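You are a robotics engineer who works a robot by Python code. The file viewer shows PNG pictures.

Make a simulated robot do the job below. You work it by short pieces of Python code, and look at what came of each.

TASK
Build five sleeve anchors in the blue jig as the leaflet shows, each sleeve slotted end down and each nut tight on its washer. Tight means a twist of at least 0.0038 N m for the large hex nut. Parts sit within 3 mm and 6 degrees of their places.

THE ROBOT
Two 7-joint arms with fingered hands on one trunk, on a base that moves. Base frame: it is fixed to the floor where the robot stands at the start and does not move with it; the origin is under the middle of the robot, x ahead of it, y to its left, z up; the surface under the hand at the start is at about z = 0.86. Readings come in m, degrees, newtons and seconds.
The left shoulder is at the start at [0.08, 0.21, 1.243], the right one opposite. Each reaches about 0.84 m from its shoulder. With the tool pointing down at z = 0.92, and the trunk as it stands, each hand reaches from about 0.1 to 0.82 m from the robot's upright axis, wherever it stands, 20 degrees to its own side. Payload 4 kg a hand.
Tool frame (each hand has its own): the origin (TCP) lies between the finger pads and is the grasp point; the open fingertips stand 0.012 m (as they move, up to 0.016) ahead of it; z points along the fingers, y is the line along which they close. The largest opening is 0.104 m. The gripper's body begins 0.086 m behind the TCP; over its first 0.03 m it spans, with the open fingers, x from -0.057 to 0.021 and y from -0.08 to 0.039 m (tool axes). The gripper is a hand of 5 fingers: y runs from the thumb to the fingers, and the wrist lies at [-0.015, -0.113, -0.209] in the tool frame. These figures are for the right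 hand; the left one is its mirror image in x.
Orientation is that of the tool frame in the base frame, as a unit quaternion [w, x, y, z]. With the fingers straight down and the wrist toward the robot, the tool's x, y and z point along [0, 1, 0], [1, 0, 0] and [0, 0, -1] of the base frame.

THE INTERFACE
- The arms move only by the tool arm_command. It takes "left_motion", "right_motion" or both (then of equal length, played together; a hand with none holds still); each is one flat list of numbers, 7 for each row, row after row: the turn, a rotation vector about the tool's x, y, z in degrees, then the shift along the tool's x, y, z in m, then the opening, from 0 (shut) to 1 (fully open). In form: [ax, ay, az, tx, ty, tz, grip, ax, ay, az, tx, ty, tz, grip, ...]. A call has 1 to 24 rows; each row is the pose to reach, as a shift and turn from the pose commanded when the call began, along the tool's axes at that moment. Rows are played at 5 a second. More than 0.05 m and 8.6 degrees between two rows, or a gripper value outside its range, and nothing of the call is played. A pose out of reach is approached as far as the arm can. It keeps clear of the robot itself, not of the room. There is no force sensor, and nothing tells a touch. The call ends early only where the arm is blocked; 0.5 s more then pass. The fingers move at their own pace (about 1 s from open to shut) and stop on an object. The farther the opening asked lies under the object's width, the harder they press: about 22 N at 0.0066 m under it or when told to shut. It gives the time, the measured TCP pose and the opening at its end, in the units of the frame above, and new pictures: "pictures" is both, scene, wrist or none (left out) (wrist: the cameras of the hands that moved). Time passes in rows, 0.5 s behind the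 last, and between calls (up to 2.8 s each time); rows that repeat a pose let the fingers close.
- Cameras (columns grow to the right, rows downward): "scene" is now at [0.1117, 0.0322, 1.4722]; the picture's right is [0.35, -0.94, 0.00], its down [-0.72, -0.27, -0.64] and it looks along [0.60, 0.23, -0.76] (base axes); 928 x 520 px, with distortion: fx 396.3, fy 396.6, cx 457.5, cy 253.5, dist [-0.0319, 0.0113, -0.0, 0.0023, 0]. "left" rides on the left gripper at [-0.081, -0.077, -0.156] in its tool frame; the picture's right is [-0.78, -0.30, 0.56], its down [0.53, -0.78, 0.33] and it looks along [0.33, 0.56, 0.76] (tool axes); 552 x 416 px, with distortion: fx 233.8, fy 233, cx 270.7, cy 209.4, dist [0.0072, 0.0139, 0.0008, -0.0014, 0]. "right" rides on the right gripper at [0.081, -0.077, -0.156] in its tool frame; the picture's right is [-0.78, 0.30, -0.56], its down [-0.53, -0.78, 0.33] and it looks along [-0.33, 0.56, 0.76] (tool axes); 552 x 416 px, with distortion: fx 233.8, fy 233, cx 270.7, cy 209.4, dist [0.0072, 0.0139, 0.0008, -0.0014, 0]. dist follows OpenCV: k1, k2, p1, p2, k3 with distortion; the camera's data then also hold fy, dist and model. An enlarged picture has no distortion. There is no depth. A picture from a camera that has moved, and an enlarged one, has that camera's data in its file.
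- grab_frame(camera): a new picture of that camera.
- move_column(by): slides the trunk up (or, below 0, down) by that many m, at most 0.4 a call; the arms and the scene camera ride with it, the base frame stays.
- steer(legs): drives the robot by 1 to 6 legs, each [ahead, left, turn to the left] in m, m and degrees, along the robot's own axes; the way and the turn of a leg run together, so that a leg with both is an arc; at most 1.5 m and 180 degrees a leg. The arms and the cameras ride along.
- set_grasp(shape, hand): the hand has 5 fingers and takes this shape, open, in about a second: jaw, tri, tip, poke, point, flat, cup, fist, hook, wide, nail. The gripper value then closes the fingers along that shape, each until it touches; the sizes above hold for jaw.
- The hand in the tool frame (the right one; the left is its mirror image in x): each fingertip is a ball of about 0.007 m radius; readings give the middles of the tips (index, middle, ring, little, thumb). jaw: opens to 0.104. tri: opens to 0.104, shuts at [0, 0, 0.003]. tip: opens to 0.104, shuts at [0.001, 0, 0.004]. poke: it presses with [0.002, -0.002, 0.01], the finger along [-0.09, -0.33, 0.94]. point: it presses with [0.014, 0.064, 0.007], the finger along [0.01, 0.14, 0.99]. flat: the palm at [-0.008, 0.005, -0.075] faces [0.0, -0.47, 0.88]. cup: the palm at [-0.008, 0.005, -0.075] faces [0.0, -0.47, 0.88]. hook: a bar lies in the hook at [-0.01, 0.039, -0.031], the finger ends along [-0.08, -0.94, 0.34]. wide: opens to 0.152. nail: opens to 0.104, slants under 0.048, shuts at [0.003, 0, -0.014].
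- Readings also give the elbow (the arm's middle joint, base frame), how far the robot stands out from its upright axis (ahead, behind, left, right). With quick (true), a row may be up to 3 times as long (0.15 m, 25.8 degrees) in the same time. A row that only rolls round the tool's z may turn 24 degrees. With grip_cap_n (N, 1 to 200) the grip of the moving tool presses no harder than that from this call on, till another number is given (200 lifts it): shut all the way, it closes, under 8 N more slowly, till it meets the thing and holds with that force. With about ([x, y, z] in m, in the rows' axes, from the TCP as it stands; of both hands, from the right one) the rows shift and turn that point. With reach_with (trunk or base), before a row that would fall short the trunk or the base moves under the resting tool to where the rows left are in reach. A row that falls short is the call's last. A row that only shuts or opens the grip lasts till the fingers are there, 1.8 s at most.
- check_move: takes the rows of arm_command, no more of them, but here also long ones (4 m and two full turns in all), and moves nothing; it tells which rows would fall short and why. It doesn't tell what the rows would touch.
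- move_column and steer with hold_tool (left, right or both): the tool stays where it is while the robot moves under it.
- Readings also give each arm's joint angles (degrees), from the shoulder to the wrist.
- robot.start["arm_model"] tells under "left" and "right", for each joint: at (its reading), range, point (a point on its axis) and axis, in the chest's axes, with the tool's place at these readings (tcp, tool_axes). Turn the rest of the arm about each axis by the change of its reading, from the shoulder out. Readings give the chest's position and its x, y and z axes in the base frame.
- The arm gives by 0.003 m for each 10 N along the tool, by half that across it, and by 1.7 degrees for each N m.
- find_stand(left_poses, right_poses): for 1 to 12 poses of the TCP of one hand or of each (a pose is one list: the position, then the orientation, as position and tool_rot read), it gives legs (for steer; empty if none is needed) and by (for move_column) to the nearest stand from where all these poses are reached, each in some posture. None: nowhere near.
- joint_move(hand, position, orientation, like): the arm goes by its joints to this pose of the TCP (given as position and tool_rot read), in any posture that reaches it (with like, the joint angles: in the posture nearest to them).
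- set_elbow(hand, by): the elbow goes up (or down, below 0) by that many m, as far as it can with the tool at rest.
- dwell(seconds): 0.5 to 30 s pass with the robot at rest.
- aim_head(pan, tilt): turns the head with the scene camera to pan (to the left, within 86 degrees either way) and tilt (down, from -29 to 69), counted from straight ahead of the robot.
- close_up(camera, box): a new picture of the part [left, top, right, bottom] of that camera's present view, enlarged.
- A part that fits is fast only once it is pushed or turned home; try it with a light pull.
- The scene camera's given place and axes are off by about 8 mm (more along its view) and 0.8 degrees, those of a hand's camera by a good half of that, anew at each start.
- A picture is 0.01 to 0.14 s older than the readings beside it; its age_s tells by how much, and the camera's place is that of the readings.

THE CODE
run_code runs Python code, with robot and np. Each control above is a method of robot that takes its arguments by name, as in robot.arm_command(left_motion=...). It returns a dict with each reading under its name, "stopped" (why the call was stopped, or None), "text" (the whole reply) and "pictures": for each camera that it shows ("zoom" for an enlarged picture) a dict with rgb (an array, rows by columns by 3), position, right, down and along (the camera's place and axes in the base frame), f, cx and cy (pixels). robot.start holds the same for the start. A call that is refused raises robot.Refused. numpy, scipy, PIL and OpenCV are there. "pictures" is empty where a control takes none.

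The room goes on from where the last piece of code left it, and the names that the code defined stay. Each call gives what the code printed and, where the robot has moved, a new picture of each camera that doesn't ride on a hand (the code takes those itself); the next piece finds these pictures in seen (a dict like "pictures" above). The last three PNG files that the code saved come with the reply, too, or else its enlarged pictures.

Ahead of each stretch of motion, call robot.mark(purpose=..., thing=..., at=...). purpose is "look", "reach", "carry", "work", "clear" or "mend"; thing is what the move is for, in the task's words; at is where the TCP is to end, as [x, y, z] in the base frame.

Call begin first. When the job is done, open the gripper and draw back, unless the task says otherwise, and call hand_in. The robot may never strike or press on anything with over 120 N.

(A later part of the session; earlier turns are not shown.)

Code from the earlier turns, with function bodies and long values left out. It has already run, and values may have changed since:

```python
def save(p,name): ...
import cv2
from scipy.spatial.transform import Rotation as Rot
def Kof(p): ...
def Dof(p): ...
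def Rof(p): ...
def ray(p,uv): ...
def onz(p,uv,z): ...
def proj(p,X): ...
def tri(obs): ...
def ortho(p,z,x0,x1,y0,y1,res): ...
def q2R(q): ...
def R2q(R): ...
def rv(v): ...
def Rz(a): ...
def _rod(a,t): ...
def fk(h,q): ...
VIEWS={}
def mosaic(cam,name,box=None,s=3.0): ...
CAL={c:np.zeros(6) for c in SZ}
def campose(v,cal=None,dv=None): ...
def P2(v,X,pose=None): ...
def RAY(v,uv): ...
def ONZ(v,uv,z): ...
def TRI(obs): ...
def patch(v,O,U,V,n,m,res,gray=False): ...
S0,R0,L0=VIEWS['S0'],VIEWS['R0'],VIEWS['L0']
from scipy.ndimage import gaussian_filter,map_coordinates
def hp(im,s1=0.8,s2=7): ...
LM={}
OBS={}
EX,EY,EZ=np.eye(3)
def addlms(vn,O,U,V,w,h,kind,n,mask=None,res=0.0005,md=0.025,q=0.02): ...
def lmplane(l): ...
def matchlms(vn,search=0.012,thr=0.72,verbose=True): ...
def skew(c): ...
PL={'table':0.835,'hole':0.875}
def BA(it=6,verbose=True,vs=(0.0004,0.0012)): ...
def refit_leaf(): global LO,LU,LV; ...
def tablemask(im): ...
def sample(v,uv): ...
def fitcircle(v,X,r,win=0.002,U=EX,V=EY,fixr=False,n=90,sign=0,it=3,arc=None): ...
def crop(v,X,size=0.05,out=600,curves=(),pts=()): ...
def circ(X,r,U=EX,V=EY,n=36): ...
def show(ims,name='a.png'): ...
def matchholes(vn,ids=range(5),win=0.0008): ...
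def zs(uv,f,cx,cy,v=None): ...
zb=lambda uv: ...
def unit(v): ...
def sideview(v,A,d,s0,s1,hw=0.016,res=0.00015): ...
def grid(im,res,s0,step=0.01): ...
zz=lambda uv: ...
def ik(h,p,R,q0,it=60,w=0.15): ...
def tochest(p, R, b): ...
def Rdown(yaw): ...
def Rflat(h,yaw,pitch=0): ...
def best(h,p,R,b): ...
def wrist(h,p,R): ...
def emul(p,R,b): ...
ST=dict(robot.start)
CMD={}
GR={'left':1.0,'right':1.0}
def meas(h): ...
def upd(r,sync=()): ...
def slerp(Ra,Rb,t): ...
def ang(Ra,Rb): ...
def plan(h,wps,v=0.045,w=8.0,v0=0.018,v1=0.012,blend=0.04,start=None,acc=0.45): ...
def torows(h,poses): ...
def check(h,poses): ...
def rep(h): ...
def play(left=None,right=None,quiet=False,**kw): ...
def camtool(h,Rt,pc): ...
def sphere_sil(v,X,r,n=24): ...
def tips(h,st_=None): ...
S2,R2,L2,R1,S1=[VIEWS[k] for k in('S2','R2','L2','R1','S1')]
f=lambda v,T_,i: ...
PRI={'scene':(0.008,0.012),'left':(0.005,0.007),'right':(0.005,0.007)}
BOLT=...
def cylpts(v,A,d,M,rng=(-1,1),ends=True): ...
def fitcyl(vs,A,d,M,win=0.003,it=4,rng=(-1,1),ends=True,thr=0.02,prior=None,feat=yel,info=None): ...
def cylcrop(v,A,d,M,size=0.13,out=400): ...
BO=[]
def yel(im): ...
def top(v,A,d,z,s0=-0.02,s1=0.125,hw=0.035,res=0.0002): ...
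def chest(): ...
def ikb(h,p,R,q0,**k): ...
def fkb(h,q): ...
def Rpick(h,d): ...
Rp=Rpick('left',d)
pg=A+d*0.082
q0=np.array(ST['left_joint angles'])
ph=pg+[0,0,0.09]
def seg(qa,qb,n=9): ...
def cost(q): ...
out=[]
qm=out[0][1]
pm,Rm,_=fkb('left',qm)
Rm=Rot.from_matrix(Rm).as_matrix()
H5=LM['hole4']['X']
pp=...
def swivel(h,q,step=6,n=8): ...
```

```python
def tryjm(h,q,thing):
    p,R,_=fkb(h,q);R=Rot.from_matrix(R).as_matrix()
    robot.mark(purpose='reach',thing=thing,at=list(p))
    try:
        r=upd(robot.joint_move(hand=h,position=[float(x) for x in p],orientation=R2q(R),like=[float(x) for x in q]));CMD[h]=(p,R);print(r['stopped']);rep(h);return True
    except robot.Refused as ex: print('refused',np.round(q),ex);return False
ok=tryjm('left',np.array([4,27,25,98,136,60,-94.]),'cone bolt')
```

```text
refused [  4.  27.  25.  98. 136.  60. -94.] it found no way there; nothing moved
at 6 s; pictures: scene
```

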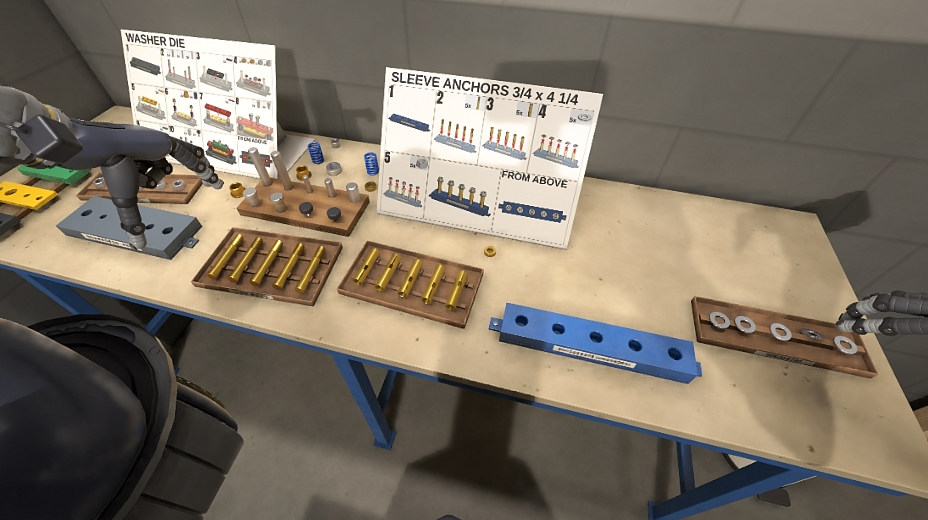

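```python
def jpath(h,qs,n):
    out=[]
    p0,R0_,_=fkb(h,qs[0]);dp=CMD[h][0]-p0
    for a,b,k in zip(qs[:-1],qs[1:],n):
        for t in np.linspace(0,1,k+1)[1:]:
            p,R,_=fkb(h,np.array(a)+(np.array(b)-a)*t);out.append((p+dp,Rot.from_matrix(R).as_matrix(),GR[h]))
    return out
tail=[(ph,Rp,.3),(pg,Rp,.3),(pg+[0,0,.1],Rp,.3),(H5+[0,0,0.16],Rflat('left',-35),.3),(H5+[0,0,0.06],Rflat('left',-35),.3)]
for qv in([4,27,25,98,136,60,-94.],[-35,20,61,98,90,45,-90],[-32,59,92,104,60,40,-118]):
    pp=jpath('left',[q0,np.array(qv,float)],[14])+tail
    print(qv,check('left',pp).split('\n')[0])
```

```text
[4, 27, 25, 98, 136, 60, -94.0] left hand would fall short: row 19 (row 19: joint 7 at its end (1 is at the shoulder); short by 0.079 m and 1.0 degrees; another posture of the arm reaches the last pose; with reach_with the robot looks for a place from which the rows are in reach)
[-35, 20, 61, 98, 90, 45, -90] left hand would fall short: row 15, 16, 17, 18, 19 (row 15: joint 1 at its end (1 is at the shoulder); short by 0.077 m and 62.0 degrees; another posture of the arm reaches the last pose; with reach_with the robot looks for a place from which the rows are in reach)
[-32, 59, 92, 104, 60, 40, -118] every row is in reach
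at 6 s; pictures: scene
```

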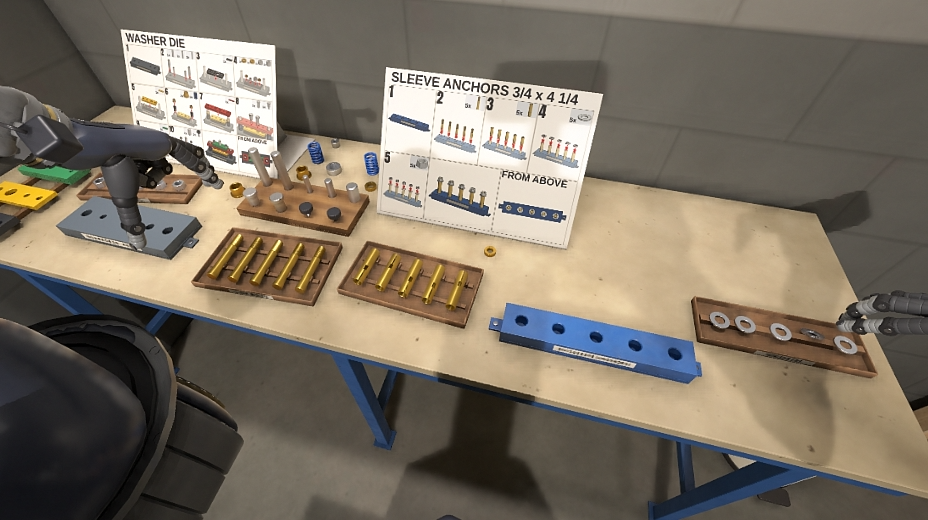

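```python
qv=np.array([-32,59,92,104,60,40,-118.])
jp=jpath('left',[q0,qv],[10])
wps=[(p,R,1-0.5*(i+1)/10) for i,(p,R,g) in enumerate(jp)]+[(ph,Rp,0.31)]
pp=plan('left',wps,w=7.5,blend=0.02);print(len(pp),np.array([x[0] for x in pp]).round(3)[::2])
txt=check('left',pp+[tail[3],tail[4]]) if len(pp)<=22 else check('left',pp);print(txt)
if txt.startswith('every'):
    robot.mark(purpose='reach',thing='cone bolt',at=list(ph))
    play(left=pp);print(ST['left_fingertips'])
    mosaic('left','L3',[100,0,552,416],3.5);save(VIEWS['L3'],'a.png')
```

```text
28 [[0.39  0.626 1.129]
 [0.42  0.639 1.087]
 [0.449 0.653 1.052]
 [0.469 0.668 1.031]
 [0.48  0.684 1.02 ]
 [0.481 0.7   1.017]
 [0.472 0.713 1.017]
 [0.456 0.721 1.02 ]
 [0.434 0.723 1.024]
 [0.41  0.716 1.029]
 [0.389 0.701 1.035]
 [0.434 0.668 1.014]
 [0.492 0.633 0.989]
 [0.53  0.61  0.972]]
every row is in reach
left fingertips at the last pose, as now bent (base frame): [[0.535, 0.662, 0.964], [0.518, 0.66, 0.963], [0.516, 0.591, 1.017], [0.504, 0.588, 1.023], [0.55, 0.546, 0.965]]
left t 13.9 p [0.541  0.6026 0.9664] off mm [ 1.5 -1.3 -0.9] deg [ 0.1   0.13 -0.21] grip 0.0333 q [-14.5, 104.1, 122.8, 80.7, 27.5, 40.5, -108.7]
[[-0.008, 0.0233, 0.0034], [0.0093, 0.0227, 0.0038], [0.0251, -0.0076, -0.0554], [0.0356, -0.008, -0.0617], [0.0005, -0.0243, 0.0029]]
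at 14 s; pictures: scene, a.png
```

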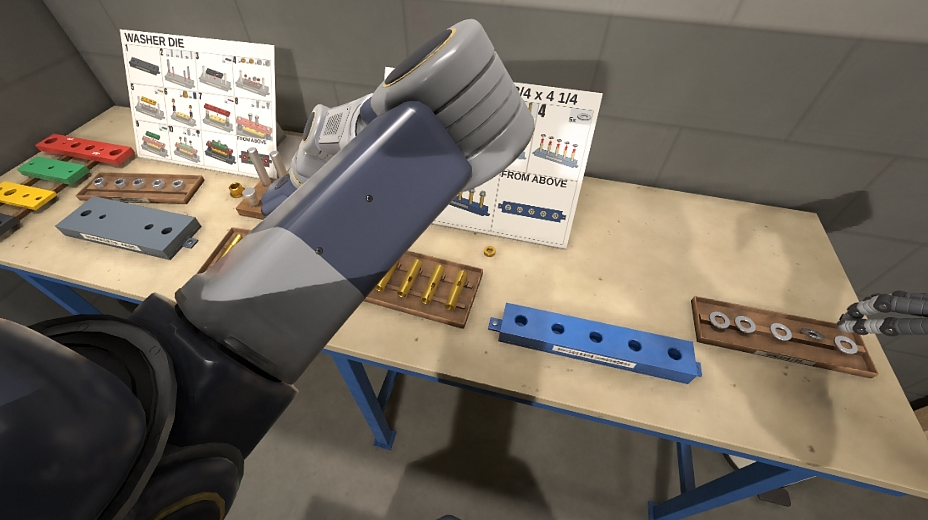

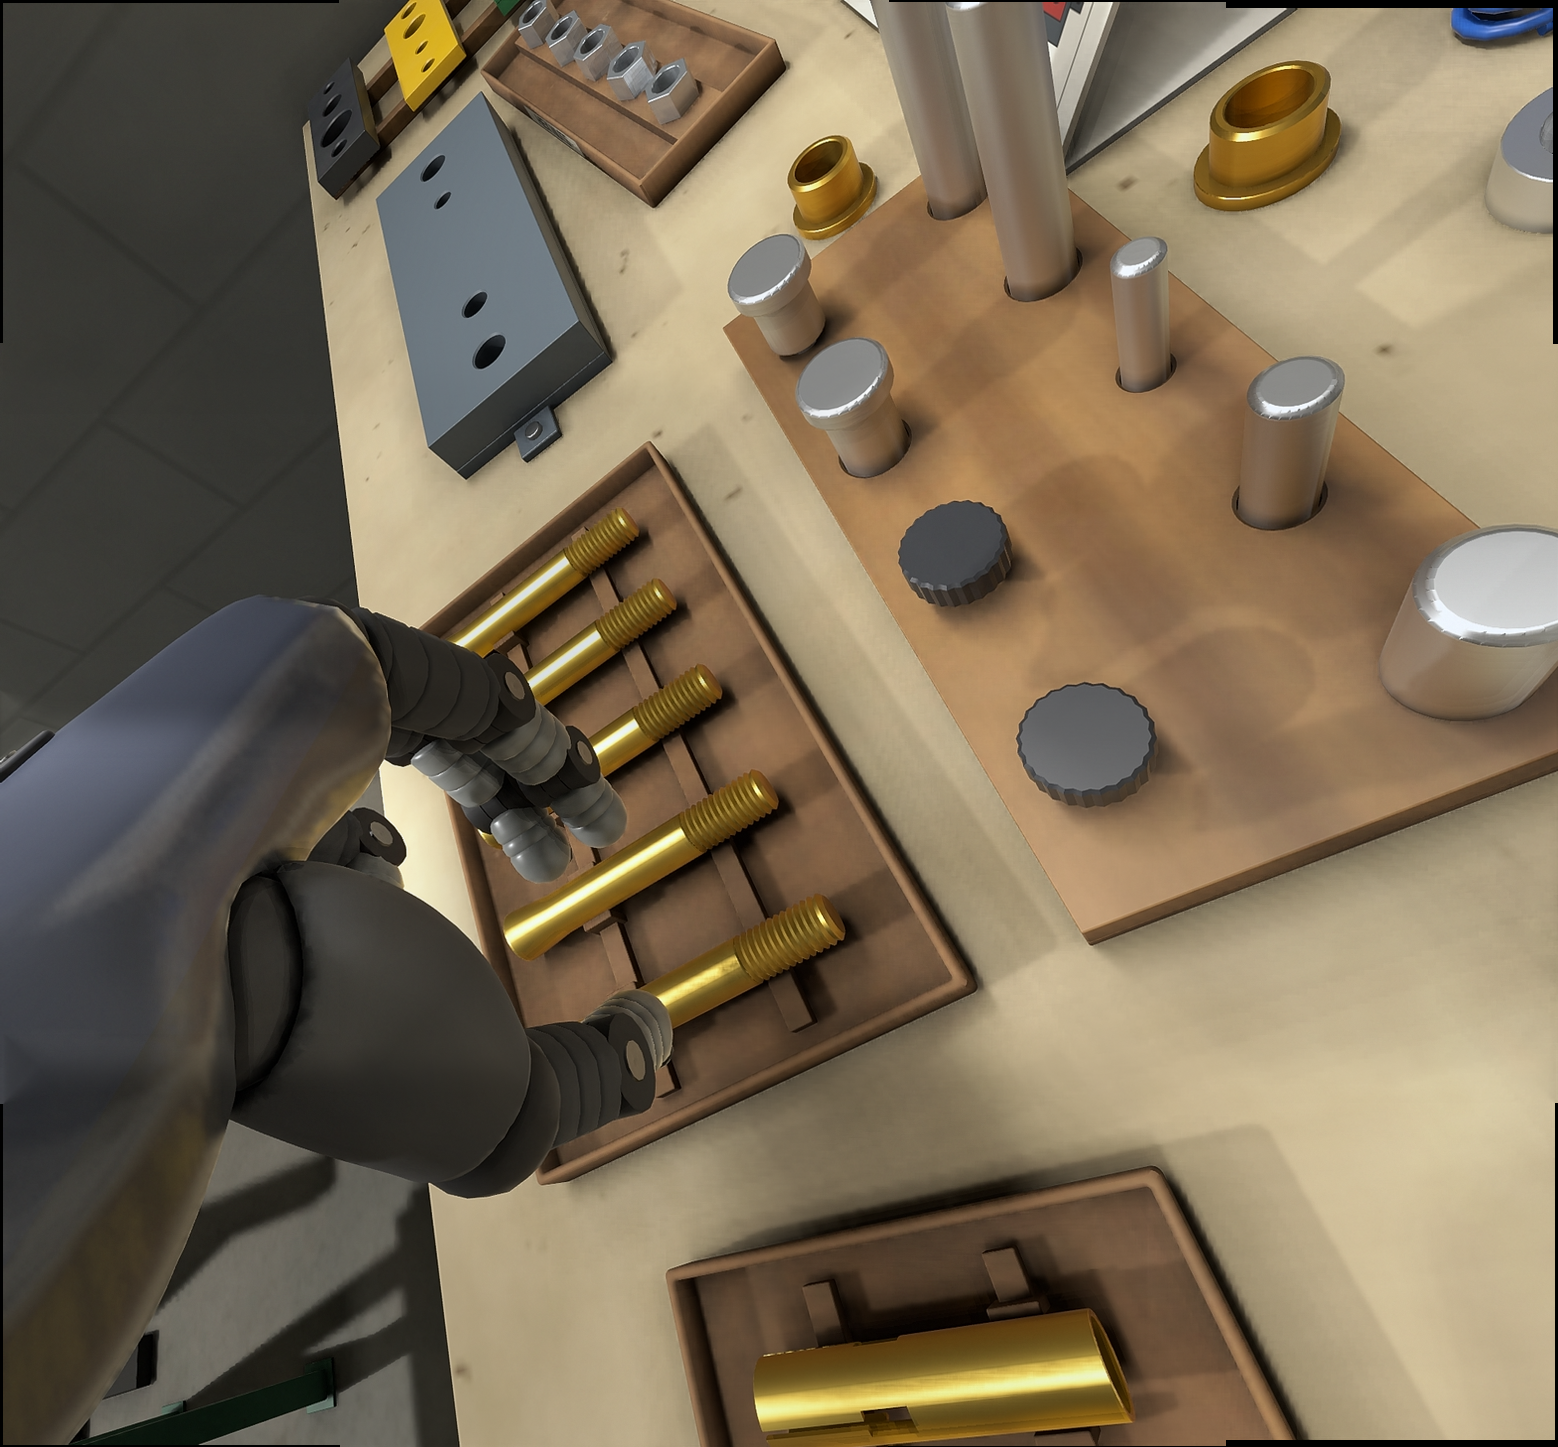

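```python
L3=VIEWS['L3']
mosaic('scene','S3',[30,110,260,270],5.5);S3=VIEWS['S3']
addlms('L3',np.array([0.60,0.75,PL['table']]),-EY,-EX,0.7,0.5,'table',60,mask=tablemask,q=0.004,md=0.018)
addlms('S2',np.array([0.55,0.55,PL['table']]),-EY,-EX,1.4,0.4,'table',60,mask=tablemask,q=0.01,md=0.02)
ALL=['S0','S1','S2','S3','R0','R1','R2','L0','L2','L3']
for vn in ALL: matchlms(vn,search=0.004,thr=0.78)
BA(vs=(0.0005,0.0012))
for i in range(5):
    A,d,inf=fitcyl([S0,S2,L2,L3],*BO[i],BOLT,it=5);BO[i]=(A,d);print(A,d,np.degrees(np.arctan2(d[1],d[0])).round(1),inf)
show([cylcrop(S2,*BO[4],BOLT,out=500),cylcrop(L3,*BO[4],BOLT,out=500)])
```

```text
S0 matched 6
S1 matched 29
S2 matched 91
S3 matched 2
R0 matched 41
R1 matched 79
R2 matched 73
L0 matched 57
L2 matched 31
L3 matched 0
scene [ 8.8  1.3 -3.1] [ 0.5  -0.57 -0.83] sd [0.9 1.9 2.7] [0.05 0.06 0.05]
left [ 4.6 -6.7  9.5] [ 0.16  0.28 -0.09] sd [1.6 1.2 2.5] [0.07 0.06 0.06]
right [ 3.2  3.1 -4. ] [ 0.3  -0.78 -0.32] sd [2.1 1.1 2.2] [0.05 0.05 0.05]
{'table': (np.float64(0.8599), np.float64(0.0028)), 'hole': (np.float64(0.894), np.float64(0.0028))}
L0 59 med mm 0.06 dv [-0.15 -0.08  0.21] [-0.018  0.004  0.   ]
L2 31 med mm 0.08 dv [ 0.27  0.09 -0.41] [ 0.002 -0.005  0.003]
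L3 2 med mm 0.2 dv [ 0.06 -0.01  0.12] [-0.002  0.007 -0.006]
R0 46 med mm 0.06 dv [-0.18 -0.07 -0.09] [-0.048  0.059  0.065]
R1 79 med mm 0.07 dv [-0.62 -0.11 -0.06] [ 0.085  0.019 -0.062]
R2 73 med mm 0.06 dv [0.63 0.22 0.22] [-0.006  0.021  0.035]
S0 97 med mm 0.04 dv [ 0.11 -0.16  0.01] [ 0.009 -0.009 -0.002]
S1 42 med mm 0.05 dv [ 0.04 -0.09  0.03] [ 0.008 -0.012 -0.007]
S2 104 med mm 0.05 dv [-0.09  0.28 -0.08] [-0.016  0.008  0.003]
S3 2 med mm 0.12 dv [-0.06 -0.07  0.04] [-0.     0.008  0.016]
[0.4223 0.7683 0.8763] [0.9815 0.1915 0.0034] 11.0 {'n': [92, 87, 80, 23], 'ends': [27, 22], 'res': np.float64(0.129), 'dr': np.float64(-0.03), 'dL': np.float64(-0.01)}
[0.4311 0.7247 0.8763] [0.9812 0.1929 0.002 ] 11.1 {'n': [81, 96, 66, 10], 'ends': [28, 23], 'res': np.float64(0.143), 'dr': np.float64(-0.12), 'dL': np.float64(0.16)}
[0.4401 0.6798 0.8764] [0.981  0.194  0.0016] 11.2 {'n': [81, 86, 58, 16], 'ends': [25, 18], 'res': np.float64(0.117), 'dr': np.float64(-0.32), 'dL': np.float64(0.19)}
[0.4494 0.6336 0.8763] [0.981  0.1938 0.0022] 11.2 {'n': [77, 85, 79, 32], 'ends': [28, 25], 'res': np.float64(0.16), 'dr': np.float64(-0.34), 'dL': np.float64(0.16)}
[0.458  0.5882 0.8768] [ 0.9807  0.1954 -0.0006] 11.3 {'n': [81, 87, 82, 5], 'ends': [19, 27], 'res': np.float64(0.12), 'dr': np.float64(-0.34), 'dL': np.float64(0.17)}
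at 14 s; pictures: a.png
```

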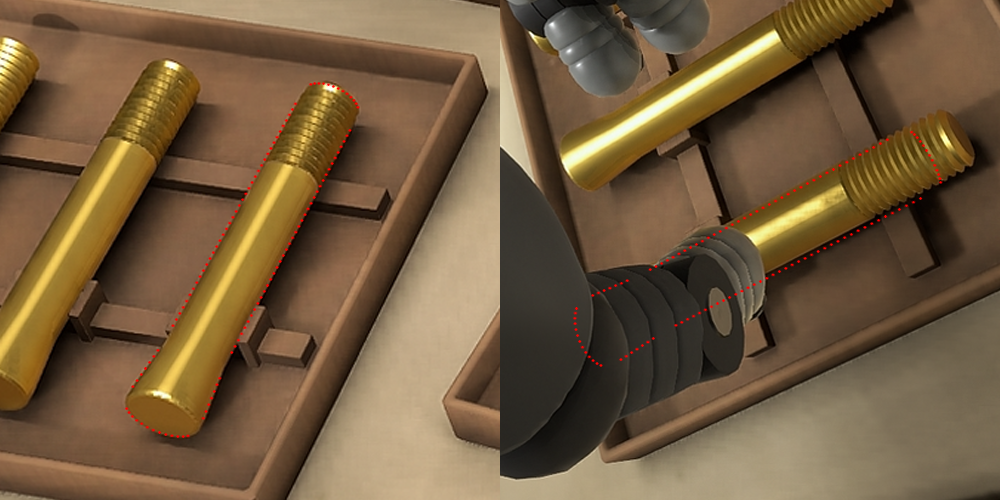

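```python
def orthoL(v,O,w,h,res=0.0008):
    im=patch(v,np.array(O),-EY,-EX,int(w/res),int(h/res),res).copy()
    for k,l in LM.items():
        if l['kind']=='table':
            a=-(l['X'][1]-O[1])/res+im.shape[1]/2;b=-(l['X'][0]-O[0])/res+im.shape[0]/2
            cv2.circle(im,(int(a),int(b)),12,(0,200,0) if (v['name'],k) in OBS else (255,0,0),1)
    return im
show([[orthoL(v,[0.60,0.80,PL['table']],0.9,0.5)] for v in(S2,L3)])
```

```text
at 14 s; pictures: a.png
```

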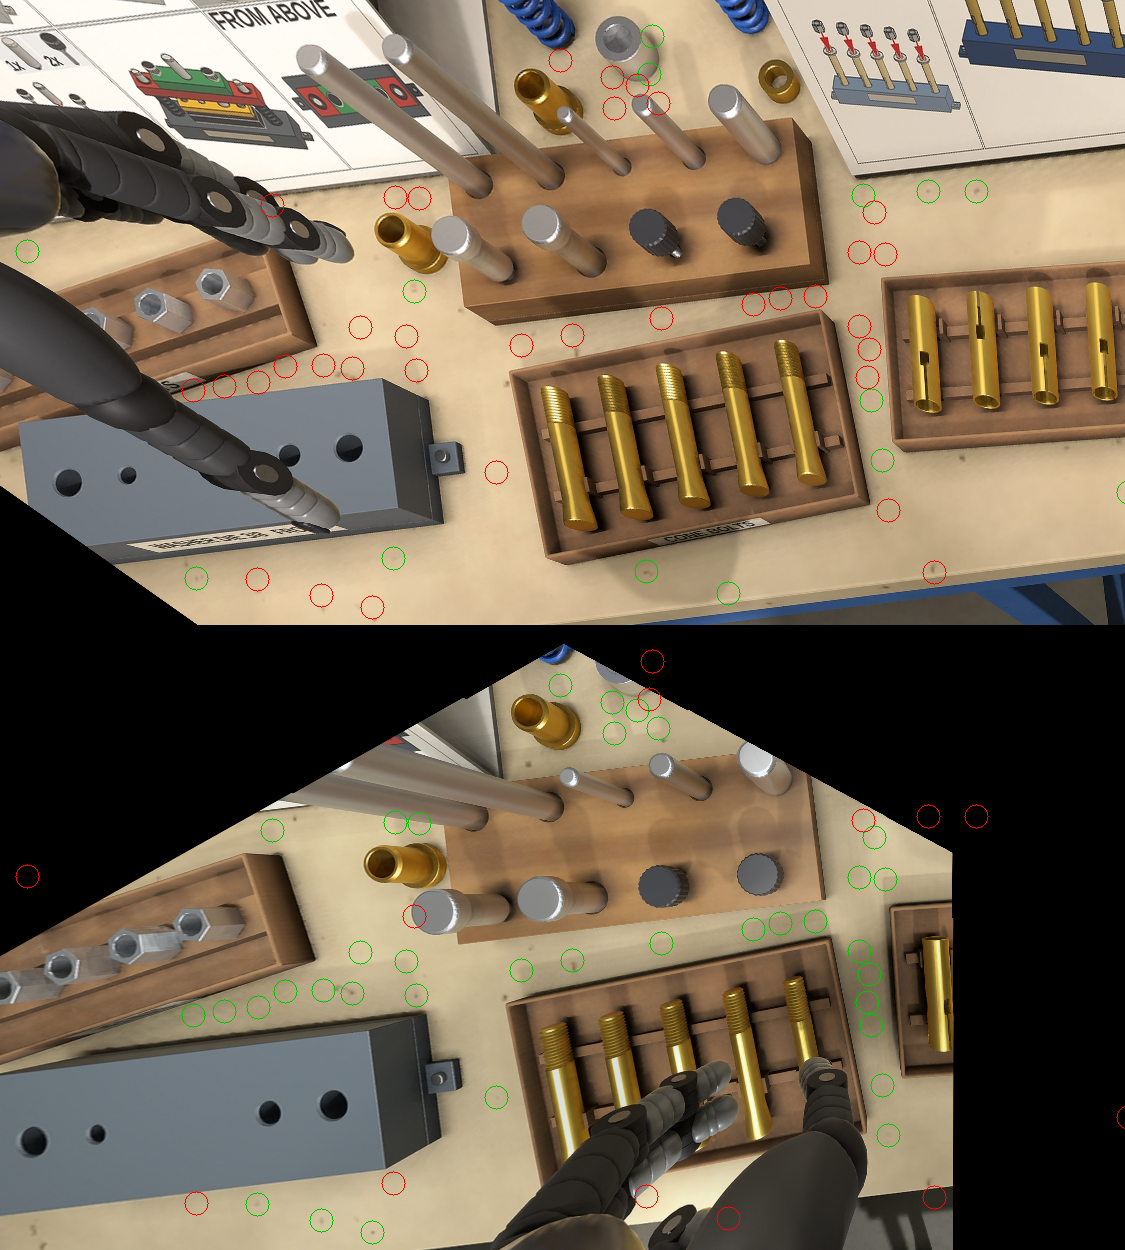

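```python
from scipy.ndimage import minimum_filter
def prune():
    cnt={}
    for (vn,k) in OBS: cnt[k]=cnt.get(k,0)+1
    for k in list(LM):
        if 'ref' in LM[k] and cnt.get(k,0)<2:
            LM.pop(k)
            for kk in [x for x in OBS if x[1]==k]: OBS.pop(kk)
prune();NID=[1000]
def addspecks(vn,O,w,h,thr=0.018,res=0.0005,n=40):
    v=VIEWS[vn];O=np.array([O[0],O[1],PL['table']]);U,V=-EY,-EX;N,M=int(w/res),int(h/res);im=patch(v,O,U,V,N,M,res)
    f=gaussian_filter(im.astype(np.float32),(2,2,0));r,g,b=f[...,0],f[...,1],f[...,2]
    m=(r>70)&(g/(r+1)>0.80)&(g/(r+1)<0.97)&(b/(r+1)>0.5)&(b/(r+1)<0.84);m=cv2.erode(m.astype(np.uint8),np.ones((37,37)))>0
    L=np.log(im.astype(np.float32).mean(2)+8);s=2.5
    xx=gaussian_filter(L,s,order=(0,2))*s*s;yy=gaussian_filter(L,s,order=(2,0))*s*s;xy=gaussian_filter(L,s,order=(1,1))*s*s
    e=(xx+yy)/2-np.sqrt((xx-yy)**2/4+xy**2);pk=np.argwhere((e==-minimum_filter(-e,25))&(e>thr/2)&m);pk=sorted(pk,key=lambda p:-e[p[0],p[1]])[:n];c=0
    for b,a in pk:
        X=O+(a-(N-1)/2)*res*U+(b-(M-1)/2)*res*V
        if any(np.linalg.norm(l['X']-X)<0.009 for l in LM.values()): continue
        k=f't{NID[0]}';NID[0]+=1;LM[k]=dict(X=X,kind='table',ref=vn,uv=P2(v,X));OBS[(vn,k)]=(P2(v,X),0.0002);c+=1
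    print(vn,'specks',c)
addspecks('L3',(0.6,0.8),0.9,0.5);addspecks('S2',(0.58,0.55),1.4,0.5);addspecks('L2',(0.55,0.55),0.8,0.4)
for vn in ALL: matchlms(vn,search=0.008,thr=0.7)
BA(vs=(0.0005,0.0012))
show([[orthoL(v,[0.58,0.80,PL['table']],0.9,0.45)] for v in(S2,L3)])
```

```text
L3 specks 17
S2 specks 12
L2 specks 4
S0 matched 12
S1 matched 34
S2 matched 93
S3 matched 5
R0 matched 45
R1 matched 81
R2 matched 80
L0 matched 60
L2 matched 35
L3 matched 0
scene [ 5.9  1.  -2.4] [ 0.52 -0.46 -0.71] sd [0.8 1.9 2.6] [0.05 0.05 0.05]
left [ 2.7 -5.4 11.8] [ 0.24  0.29 -0.04] sd [1.6 1.2 2.4] [0.07 0.06 0.06]
right [ 1.6  2.1 -3.8] [ 0.2  -0.7  -0.22] sd [2.1 1.1 2.1] [0.05 0.05 0.05]
{'table': (np.float64(0.8586), np.float64(0.0027)), 'hole': (np.float64(0.8927), np.float64(0.0028))}
L0 62 med mm 0.07 dv [-0.33 -0.04  0.45] [-0.029  0.007 -0.059]
L2 36 med mm 0.1 dv [ 0.48 -0.09 -0.24] [ 0.018 -0.018 -0.033]
L3 3 med mm 0.13 dv [-0.11 -0.07 -0.3 ] [-0.009 -0.001  0.087]
R0 50 med mm 0.07 dv [-0.23  0.1   0.07] [-0.011  0.044  0.061]
R1 81 med mm 0.07 dv [-0.75 -0.16 -0.11] [ 0.07   0.009 -0.065]
R2 80 med mm 0.07 dv [0.94 0.28 0.12] [-0.021  0.006  0.027]
S0 103 med mm 0.06 dv [-0.07 -0.19 -0.01] [ 0.01  -0.004 -0.   ]
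S1 47 med mm 0.04 dv [-0.12 -0.06  0.07] [ 0.007 -0.004 -0.009]
S2 114 med mm 0.06 dv [ 0.2   0.31 -0.12] [-0.014  0.009  0.006]
S3 5 med mm 0.09 dv [-0.01 -0.09  0.06] [-0.002 -0.006  0.012]
at 14 s; pictures: a.png
```

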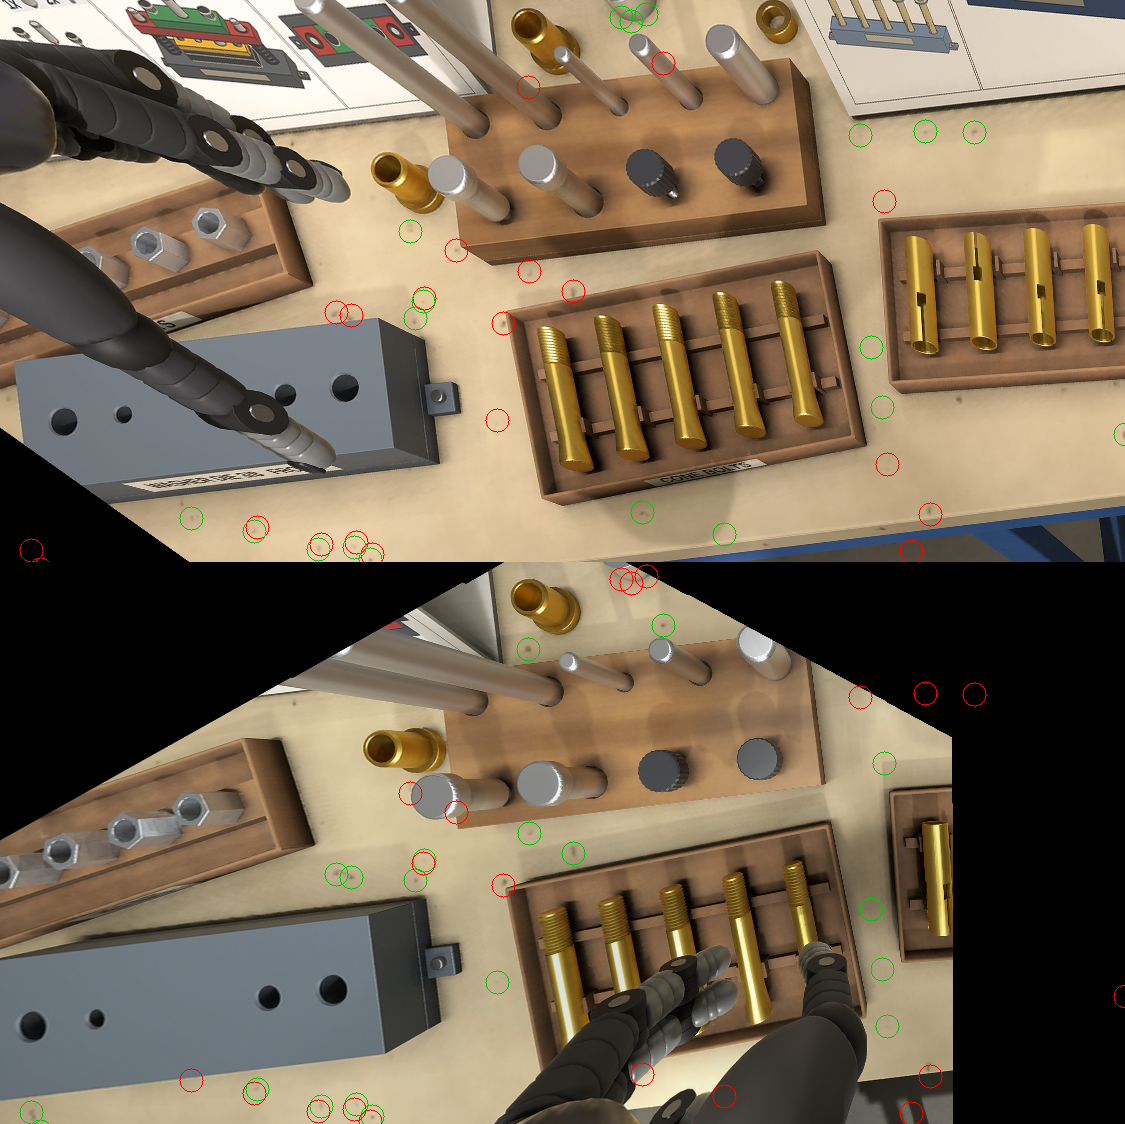

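```python
def blobmap(v,X,half,res=0.0004,s=3.5):
    n=2*int(half/res)+41;im=patch(v,X,-EY,-EX,n,n,res)
    f=gaussian_filter(im.astype(np.float32),(2,2,0));r,g,b=f[...,0],f[...,1],f[...,2]
    m=(r>60)&(g/(r+1)>0.78)&(g/(r+1)<0.98)&(b/(r+1)>0.48)&(b/(r+1)<0.86);m=cv2.erode(m.astype(np.uint8),np.ones((23,23)))>0
    L=np.log(im.astype(np.float32).mean(2)+8)
    xx=gaussian_filter(L,s,order=(0,2))*s*s;yy=gaussian_filter(L,s,order=(2,0))*s*s;xy=gaussian_filter(L,s,order=(1,1))*s*s
    e=((xx+yy)/2-np.sqrt((xx-yy)**2/4+xy**2))[20:-20,20:-20];c=(xx+yy)[20:-20,20:-20];m=m[20:-20,20:-20]
    c2=np.where(m&(e>0),c,-1);j,i=np.unravel_index(c2.argmax(),c.shape);k=c.shape[0]
    if c2.max()<=0 or min(i,j)==0 or max(i,j)==k-1 or c[j-1:j+2,i-1:i+2].max()>c[j,i]: return None,0
    di=(c[j,i-1]-c[j,i+1])/(2*(c[j,i-1]-2*c[j,i]+c[j,i+1]));dj=(c[j-1,i]-c[j+1,i])/(2*(c[j-1,i]-2*c[j,i]+c[j+1,i]))
    return X-EY*(i+di-(k-1)/2)*res-EX*(j+dj-(k-1)/2)*res,c[j,i]
# rebuild table landmarks as blobs
old=[(k,LM[k]) for k in LM if LM[k]['kind']=='table']
for k,l in old:
    LM.pop(k)
    for kk in [x for x in OBS if x[1]==k]: OBS.pop(kk)
for k,l in old:
    v=VIEWS[l['ref']];X,c=blobmap(v,ONZ(v,l['uv'],PL['table']),0.003)
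    if X is None or c<0.025 or any(np.linalg.norm(m['X']-X)<0.008 for m in LM.values()): continue
    LM[k]=dict(X=X,kind='table',c=c,blob=True)
print(sum(l['kind']=='table' for l in LM.values()))
def matchblobs(vn,search=0.004,verbose=True):
    v=VIEWS[vn];H,W=v['rgb'].shape[:2];Rv,tv=campose(v);n=0
    for k,l in LM.items():
        if not l.get('blob'): continue
        OBS.pop((vn,k),None);X=l['X'].copy();X[2]=PL['table']
        if ((X-tv)@Rv)[2]<0.05: continue
        uv=P2(v,X)
        if not(10<uv[0]<W-10 and 10<uv[1]<H-10) or (tv[2]-X[2])/np.linalg.norm(X-tv)<0.3: continue
        Y,c=blobmap(v,X,search)
        if Y is not None and 0.55*l['c']<c<1.8*l['c']: OBS[(vn,k)]=(P2(v,Y),0.00025);n+=1
    if verbose: print(vn,'blobs',n,end='; ')
for vn in ALL: matchblobs(vn,0.006)
BA(verbose=False,vs=(0.0005,0.0012))
for vn in ALL: matchblobs(vn,0.002)
BA(vs=(0.0005,0.0012))
show([cylcrop(S2,*fitcyl([S0,S2,L2],*BO[4],BOLT)[:2],BOLT,out=500),cylcrop(L3,*fitcyl([S0,S2,L2],*BO[4],BOLT)[:2],BOLT,out=500)])
```

```text
63
S0 blobs 39; S1 blobs 31; S2 blobs 52; S3 blobs 7; R0 blobs 22; R1 blobs 20; R2 blobs 22; L0 blobs 18; L2 blobs 16; L3 blobs 18; S0 blobs 37; S1 blobs 31; S2 blobs 50; S3 blobs 7; R0 blobs 22; R1 blobs 20; R2 blobs 22; L0 blobs 16; L2 blobs 16; L3 blobs 14; scene [ 4.9  0.5 -2.8] [ 0.54 -0.42 -0.65] sd [0.8 1.9 2.6] [0.04 0.05 0.05]
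left [ 0.8 -5.2 11.9] [0.31 0.31 0.05] sd [1.6 1.1 2.4] [0.06 0.05 0.05]
right [ 1.4  1.5 -4.2] [ 0.17 -0.66 -0.16] sd [2.1 1.1 2.1] [0.05 0.05 0.05]
{'table': (np.float64(0.8587), np.float64(0.0027)), 'hole': (np.float64(0.8928), np.float64(0.0028))}
L0 55 med mm 0.05 dv [-0.46 -0.23 -0.01] [-0.022  0.    -0.03 ]
L2 35 med mm 0.06 dv [ 0.56  0.06 -0.47] [-0.004 -0.008 -0.019]
L3 12 med mm 0.03 dv [-0.17 -0.03  0.4 ] [-0.009  0.015  0.041]
R0 45 med mm 0.05 dv [-0.14  0.16  0.22] [0.009 0.049 0.06 ]
R1 70 med mm 0.07 dv [-0.88 -0.21 -0.22] [ 0.067 -0.003 -0.07 ]
R2 70 med mm 0.06 dv [1.09 0.27 0.08] [-0.024 -0.002  0.025]
S0 94 med mm 0.05 dv [-0.17 -0.16 -0.04] [ 0.007 -0.007 -0.002]
S1 39 med mm 0.05 dv [-0.21 -0.19  0.1 ] [ 0.005 -0.003  0.002]
S2 107 med mm 0.05 dv [ 0.36  0.36 -0.06] [-0.014  0.009  0.007]
S3 7 med mm 0.03 dv [ 0.02 -0.03  0.01] [ 0.003 -0.003  0.001]
at 14 s; pictures: a.png
```

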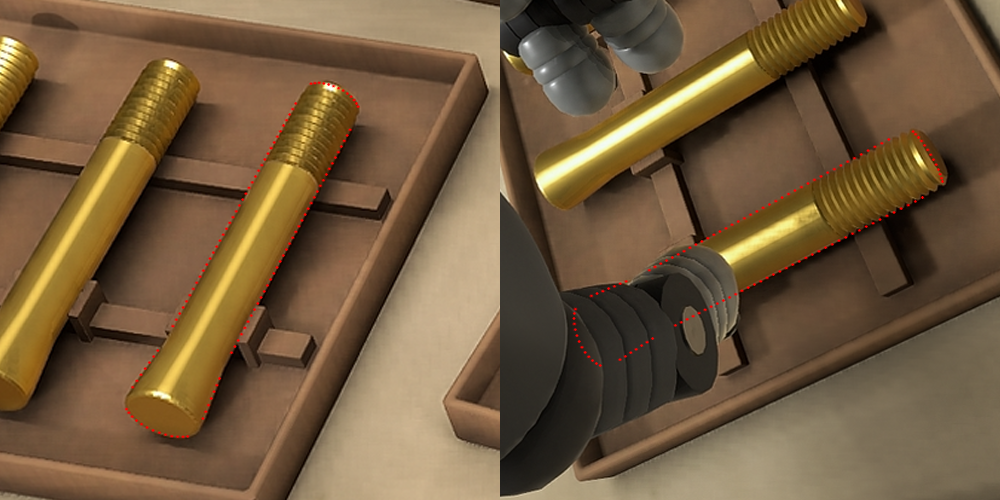

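```python
SO={0:np.zeros(6),1:np.zeros(6)};CUR=[1];PIV=np.array([0.3,0.2,0.9])
for vn,v in VIEWS.items(): v['stand']=0 if vn in('S0','R0','L0','R1','S1') else 1
_mosaic=mosaic
def mosaic(cam,name,box=None,s=3.0):
    v=_mosaic(cam,name,box,s);v['stand']=CUR[0];v['st']={k:ST[k] for k in ST if k.startswith(('left_','right_'))};return v
def toworld(p,R,s=None):
    o=SO[CUR[0] if s is None else s];Q=Rot.from_rotvec(o[3:]).as_matrix();return PIV+Q@(p-PIV)+o[:3],Q@R
def campose(v,cal=None,dv=None):
    c=CAL[v['cam']]
    if '_R' not in v: v['_R']=Rof(v)
    R0_=v['_R'];t=np.array(v['position'])+R0_@c[:3];R=R0_@Rot.from_rotvec(c[3:]).as_matrix()
    t,R=toworld(t,R,v['stand']);d=v.get('dv')
    if d is not None: t=t+d[:3];R=Rot.from_rotvec(d[3:]).as_matrix()@R
    return R,t
def meas(h): return toworld(np.array(ST[h+'_position'],float),q2R(ST[h+'_tool_rot']))
def chest(): return toworld(np.array(ST['chest position']),np.array(ST['chest axes']).T)
def BA(it=4,verbose=True,vs=(0.0005,0.0012)):
    cnt={}
    for (vn,k) in OBS: cnt[k]=cnt.get(k,0)+1
    lms=[k for k in LM if cnt.get(k,0)>=2];sl=set(lms);vns=sorted({vn for (vn,k) in OBS if k in sl})
    ix={};n=0
    for c in CAL: ix['c',c]=n;n+=6
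    for s in SO: ix['s',s]=n;n+=6
    for vn in vns: ix['v',vn]=n;n+=6;VIEWS[vn].setdefault('dv',np.zeros(6))
    for k in lms: ix['l',k]=n;n+=3
    for k in PL: ix['p',k]=n;n+=1
    for _ in range(it):
        Hs=np.zeros((n,n));g=np.zeros(n);errs={}
        def add(idx,J,r):
            Hs[np.ix_(idx,idx)]+=J.T@J;g[idx]+=J.T@r
        poses={vn:campose(VIEWS[vn]) for vn in vns}
        for (vn,k),(uv,sg) in OBS.items():
            if k not in sl: continue
            v=VIEWS[vn];R,t=poses[vn];X=LM[k]['X'];c=R.T@(X-t)
            r=c[:2]/c[2]-(uv-[v['cx'],v['cy']])/v['f'];Jc=np.array([[1,0,-c[0]/c[2]],[0,1,-c[1]/c[2]]])/c[2]
            w=c[2]/sg;e=np.linalg.norm(r)*w;errs.setdefault(vn,[]).append(e*sg*1000)
            if _>0 or not v.get('new',True): w/=np.sqrt(1+(e/2.0)**2)
            J=Jc@np.hstack([-R.T@v['_R'],skew(c),-R.T,R.T@skew(X-t),-R.T,R.T@skew(X-PIV),R.T])
            a,b,s,d=ix['c',v['cam']],ix['v',vn],ix['s',v['stand']],ix['l',k]
            add(np.r_[a:a+6,b:b+6,s:s+6,d:d+3],J*w,r*w)
        for c in CAL:
            w=1/(np.repeat(PRI[c],3)*[1,1,1.6,1,1,1]);a=ix['c',c];add(np.r_[a:a+6],np.diag(w),w*CAL[c])
        for s in SO:
            w=1/np.array([1e-6]*6 if s==1 else [0.006,0.006,1e-5,1e-5,1e-5,0.008]);a=ix['s',s];add(np.r_[a:a+6],np.diag(w),w*SO[s])
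        for vn in vns:
            w=1/np.repeat(VIEWS[vn].get('vs',vs),3);a=ix['v',vn];add(np.r_[a:a+6],np.diag(w),w*VIEWS[vn]['dv'])
        for k in lms:
            d=ix['l',k];add(np.r_[d:d+3],np.eye(3)*5,np.zeros(3));kd=LM[k]['kind']
            if kd in PL:
                e=(LM[k]['X'][2]-PL[kd])/0.0002;w=1/0.0002/np.sqrt(1+(e/5)**2)
                add(np.r_[d+2,ix['p',kd]],np.array([[w,-w]]),np.array([w*(LM[k]['X'][2]-PL[kd])]))
        for k in PL: Hs[ix['p',k],ix['p',k]]+=1
        dx=-np.linalg.solve(Hs,g)
        for c in CAL: CAL[c]=CAL[c]+dx[ix['c',c]:ix['c',c]+6]
        for s in SO: SO[s]=SO[s]+dx[ix['s',s]:ix['s',s]+6]
        for vn in vns: VIEWS[vn]['dv']=VIEWS[vn]['dv']+dx[ix['v',vn]:ix['v',vn]+6]
        for k in lms: LM[k]['X']=LM[k]['X']+dx[ix['l',k]:ix['l',k]+3]
        for k in PL: PL[k]+=dx[ix['p',k]]
    for vn in vns: VIEWS[vn]['new']=False
    if verbose is not False:
        sd=np.sqrt(np.diag(np.linalg.inv(Hs)))
        for c in CAL: a=ix['c',c];print(c,(CAL[c][:3]*1000).round(1),np.degrees(CAL[c][3:]).round(2),'sd',(sd[a:a+3]*1000).round(1))
        print({k:(float(round(PL[k],4)),float(round(sd[ix['p',k]],4))) for k in PL},{s:((o[:2]*1000).round(1).tolist(),float(np.degrees(o[5]).round(2))) for s,o in SO.items() if s in(0,CUR[0])})
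        for vn in (vns if verbose is True else verbose):
            if vn in errs: print(vn,len(errs[vn]),'med mm',np.median(errs[vn]).round(2),'dv',(VIEWS[vn]['dv'][:3]*1000).round(2),np.degrees(VIEWS[vn]['dv'][3:]).round(3))
BA();refit_leaf()
BOLT=dict(L=0.1075,prof=[(s,0.0079) for s in np.arange(0.024,0.103,0.002)]+[(s,0.0095-0.0016*(s-0.001)/0.019) for s in np.arange(0.004,0.018,0.002)],ends=[(0.0003,0.0093,-1),(0.1060,0.0078,1)])
for i in range(5):
    A,d,inf=fitcyl([S0,S2,L2,L3],*fitcyl([S0,S2,L2],*BO[i],BOLT,win=0.004)[:2],BOLT,win=0.0015);BO[i]=(A,d);print(A,d,np.degrees(np.arctan2(d[1],d[0])).round(1),inf)
def tipsv(v,h):
    s=v['st'];p,R=toworld(np.array(s[h+'_position']),q2R(s[h+'_tool_rot']),v['stand'])
    if v['cam']==h and 'dv' in v:
        Rc,t=campose(v);Q=Rot.from_rotvec(v['dv'][3:]).as_matrix();p=t+Q@(p-(t-v['dv'][:3]));R=Q@R
    return p+np.array(s[h+'_fingertips'])@R.T,p,R
L3['st']={k:ST[k] for k in ST if k.startswith(('left_','right_'))}
tl=tipsv(L3,'left')[0];show([f(L3,tl,0),f(L3,tl,4)] if False else [crop(L3,tl[i],0.05,400,[sphere_sil(L3,X,0.007) for X in tl]) for i in(0,4)])
```

```text
scene [ 3.8 -0.3 -4.1] [ 0.53 -0.36 -0.6 ] sd [0.9 2.3 3.4]
left [-0.5 -5.2 11.2] [0.36 0.35 0.11] sd [2.  1.3 3. ]
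right [ 1.4  0.6 -5.6] [ 0.13 -0.63 -0.12] sd [2.6 1.3 2.8]
{'table': (0.8598, 0.0034), 'hole': (0.8939, 0.0035)} {0: ([-1.4, -0.5], -0.04), 1: ([0.0, 0.0], 0.0)}
L0 55 med mm 0.05 dv [-0.13  0.09 -0.04] [-0.015 -0.01   0.001]
L2 35 med mm 0.06 dv [ 0.12 -0.08 -0.34] [-0.003  0.005 -0.032]
L3 12 med mm 0.05 dv [0.01 0.07 0.37] [-0.005  0.008  0.02 ]
R0 45 med mm 0.04 dv [ 0.06 -0.06  0.15] [0.012 0.042 0.067]
R1 70 med mm 0.07 dv [-0.32  0.04 -0.21] [ 0.063 -0.005 -0.059]
R2 70 med mm 0.05 dv [ 0.26 -0.05  0.07] [-0.025  0.003  0.005]
S0 94 med mm 0.05 dv [ 0.24  0.   -0.04] [ 0.008 -0.015  0.011]
S1 39 med mm 0.05 dv [ 0.14 -0.08  0.07] [ 0.011 -0.015  0.016]
S2 107 med mm 0.05 dv [-0.35  0.14 -0.01] [-0.016  0.009 -0.019]
S3 7 med mm 0.04 dv [-0.03 -0.08 -0.01] [-0.001  0.015 -0.   ]
[0.4255 0.7732 0.8766] [ 0.9813  0.1925 -0.0042] 11.1 {'n': [90, 85, 61, 60], 'ends': [26, 21], 'res': np.float64(0.078), 'dr': np.float64(-0.12), 'dL': np.float64(0.23)}
[0.4341 0.7297 0.8762] [0.9821 0.1882 0.0025] 10.8 {'n': [72, 84, 61, 42], 'ends': [26, 22], 'res': np.float64(0.1), 'dr': np.float64(-0.14), 'dL': np.float64(-0.17)}
[0.4428 0.6846 0.876 ] [0.9827 0.185  0.0063] 10.7 {'n': [73, 80, 69, 39], 'ends': [29, 22], 'res': np.float64(0.114), 'dr': np.float64(-0.12), 'dL': np.float64(-0.49)}
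[0.4518 0.638  0.8762] [0.9823 0.1872 0.0023] 10.8 {'n': [81, 83, 58, 69], 'ends': [35, 20], 'res': np.float64(0.091), 'dr': np.float64(-0.13), 'dL': np.float64(-0.28)}
[0.4598 0.5927 0.8766] [0.9821 0.1885 0.0014] 10.9 {'n': [72, 85, 88, 52], 'ends': [19, 23], 'res': np.float64(0.088), 'dr': np.float64(-0.42), 'dL': np.float64(0.35)}
at 14 s; pictures: a.png
```

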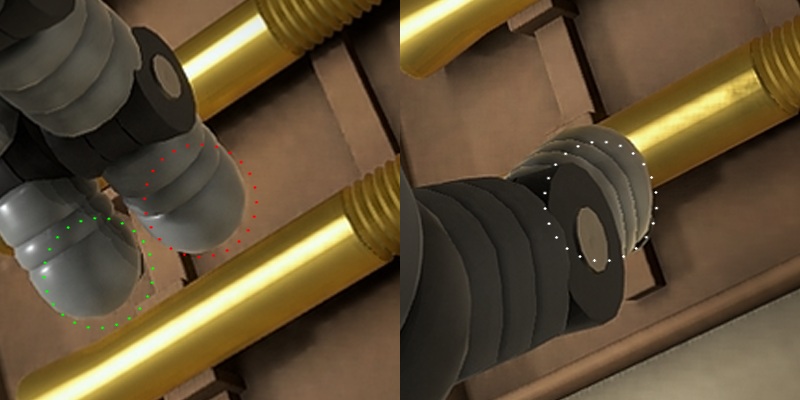

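```python
def sync(h,v=None):
    CMD[h]=meas(h) if v is None else tipsv(v,h)[1:]
def hold(h,g,n=1): return [(CMD[h][0],CMD[h][1],g)]*n
sync('left',L3)
A,d=BO[4];Rp=Rpick('left',d);pg=A+d*0.082+[0,0,0.003]+Rp[:,1]*0.0005
robot.mark(purpose='reach',thing='cone bolt',at=list(pg))
play(left=plan('left',[(pg+[0,0,0.04],Rp,0.245),(pg,Rp)],v=0.025,v1=0.007,blend=0.01));print(pg,ST['left_fingertips'])
v=mosaic('left','L4',[200,170,340,280],4.0);tl=tipsv(v,'left')[0]
show([crop(v,pg,0.1,700,[sphere_sil(v,X,0.007) for X in tl[[0,1,4]]]+[cylpts(v,A,d,BOLT)[0]])])
```

```text
left t 15.3 p [0.5379 0.6086 0.8812] off mm [-2.4 -0.   1.5] deg [-0.11 -0.01  0.16] grip 0.0239 q [-10.8, 92.4, 127.4, 74.5, 30.6, 34.8, -104.1]
[0.5403 0.6086 0.8797] [[-0.0071, 0.0198, 0.004], [0.0089, 0.0185, 0.0041], [0.0251, -0.0076, -0.0554], [0.0376, -0.0079, -0.0622], [-0.0002, -0.0205, 0.003]]
at 15 s; pictures: scene, a.png
```

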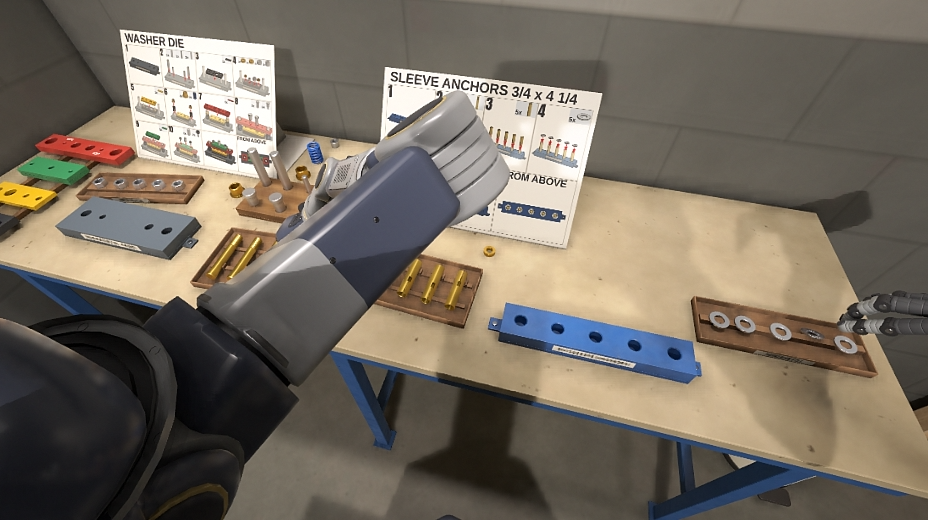

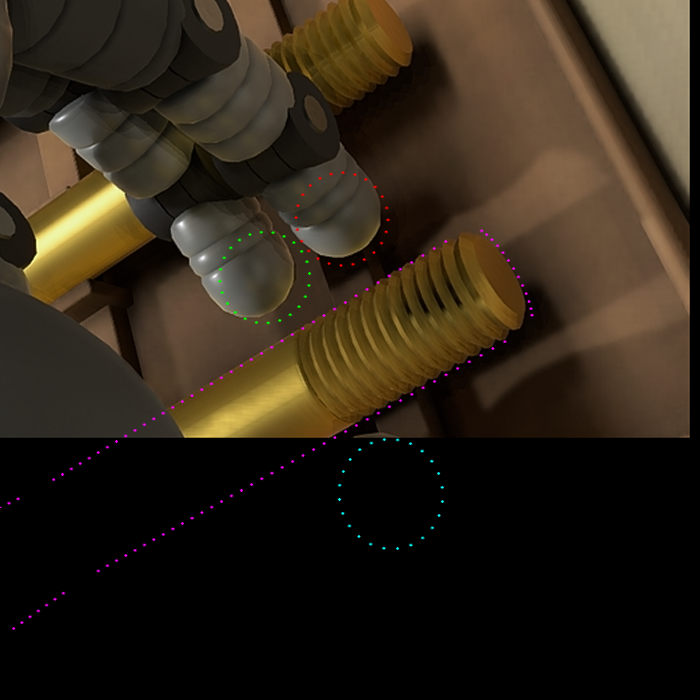

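```python
robot.mark(purpose='reach',thing='cone bolt',at=list(pg))
p0,R0_=CMD['left']
play(left=[(p0+[0,0,-0.0015],R0_,0.245),(p0+[0,0,-0.0015],R0_,0.0)]);print(ST['left_fingertips'])
v=mosaic('left','L5',[202,200,340,304],4.0);tl=tipsv(v,'left')[0]
show([crop(v,pg,0.1,700,[sphere_sil(v,X,0.007) for X in tl[[0,1,4]]]+[cylpts(v,A,d,BOLT)[0]])])
def hole(i): X=LM[f'hole{i}']['X'].copy();X[2]=PL['hole'];return X
def carry(h,pt,Rt,zup=0.03,lift=0.10,g=None):
    p0,R0_=CMD[h];top=pt+[0,0,zup]
    a=p0+[0,0,0.035];b=p0+(top-p0)*0.12;b[2]=max(p0[2]+lift,top[2]-0.02)
    return plan(h,[(a,R0_),(b,slerp(R0_,Rt,0.3)),(top+(b-top)*0.3*np.array([1,1,0])+[0,0,0.02],slerp(R0_,Rt,0.9)),(top,Rt),(pt,Rt)],v=0.048,w=8.2,v0=0.012,v1=0.012,blend=0.05,acc=0.6)
Rt=Rflat('left',-35);pp=carry('left',hole(4)+[0,0,0.105],Rt);print(len(pp),check('left',pp))
```

```text
left t 17.1 p [0.5382 0.6079 0.8812] off mm [-2.1 -0.7  3. ] deg [-0.23 -0.02  0.04] grip 0.0082 q [-10.5, 92.4, 127.6, 74.5, 30.7, 34.6, -104.3]
[[-0.0088, 0.0098, 0.0044], [0.0079, 0.0095, 0.0036], [0.025, -0.0062, -0.061], [0.0358, -0.0084, -0.0671], [0.0007, -0.0142, 0.0029]]
19 every row is in reach
left fingertips at the last pose, as now bent (base frame): [[0.577, -0.049, 1.009], [0.576, -0.048, 0.993], [0.513, -0.026, 0.976], [0.508, -0.023, 0.965], [0.562, -0.068, 1.001]]
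at 17 s; pictures: scene, a.png
```

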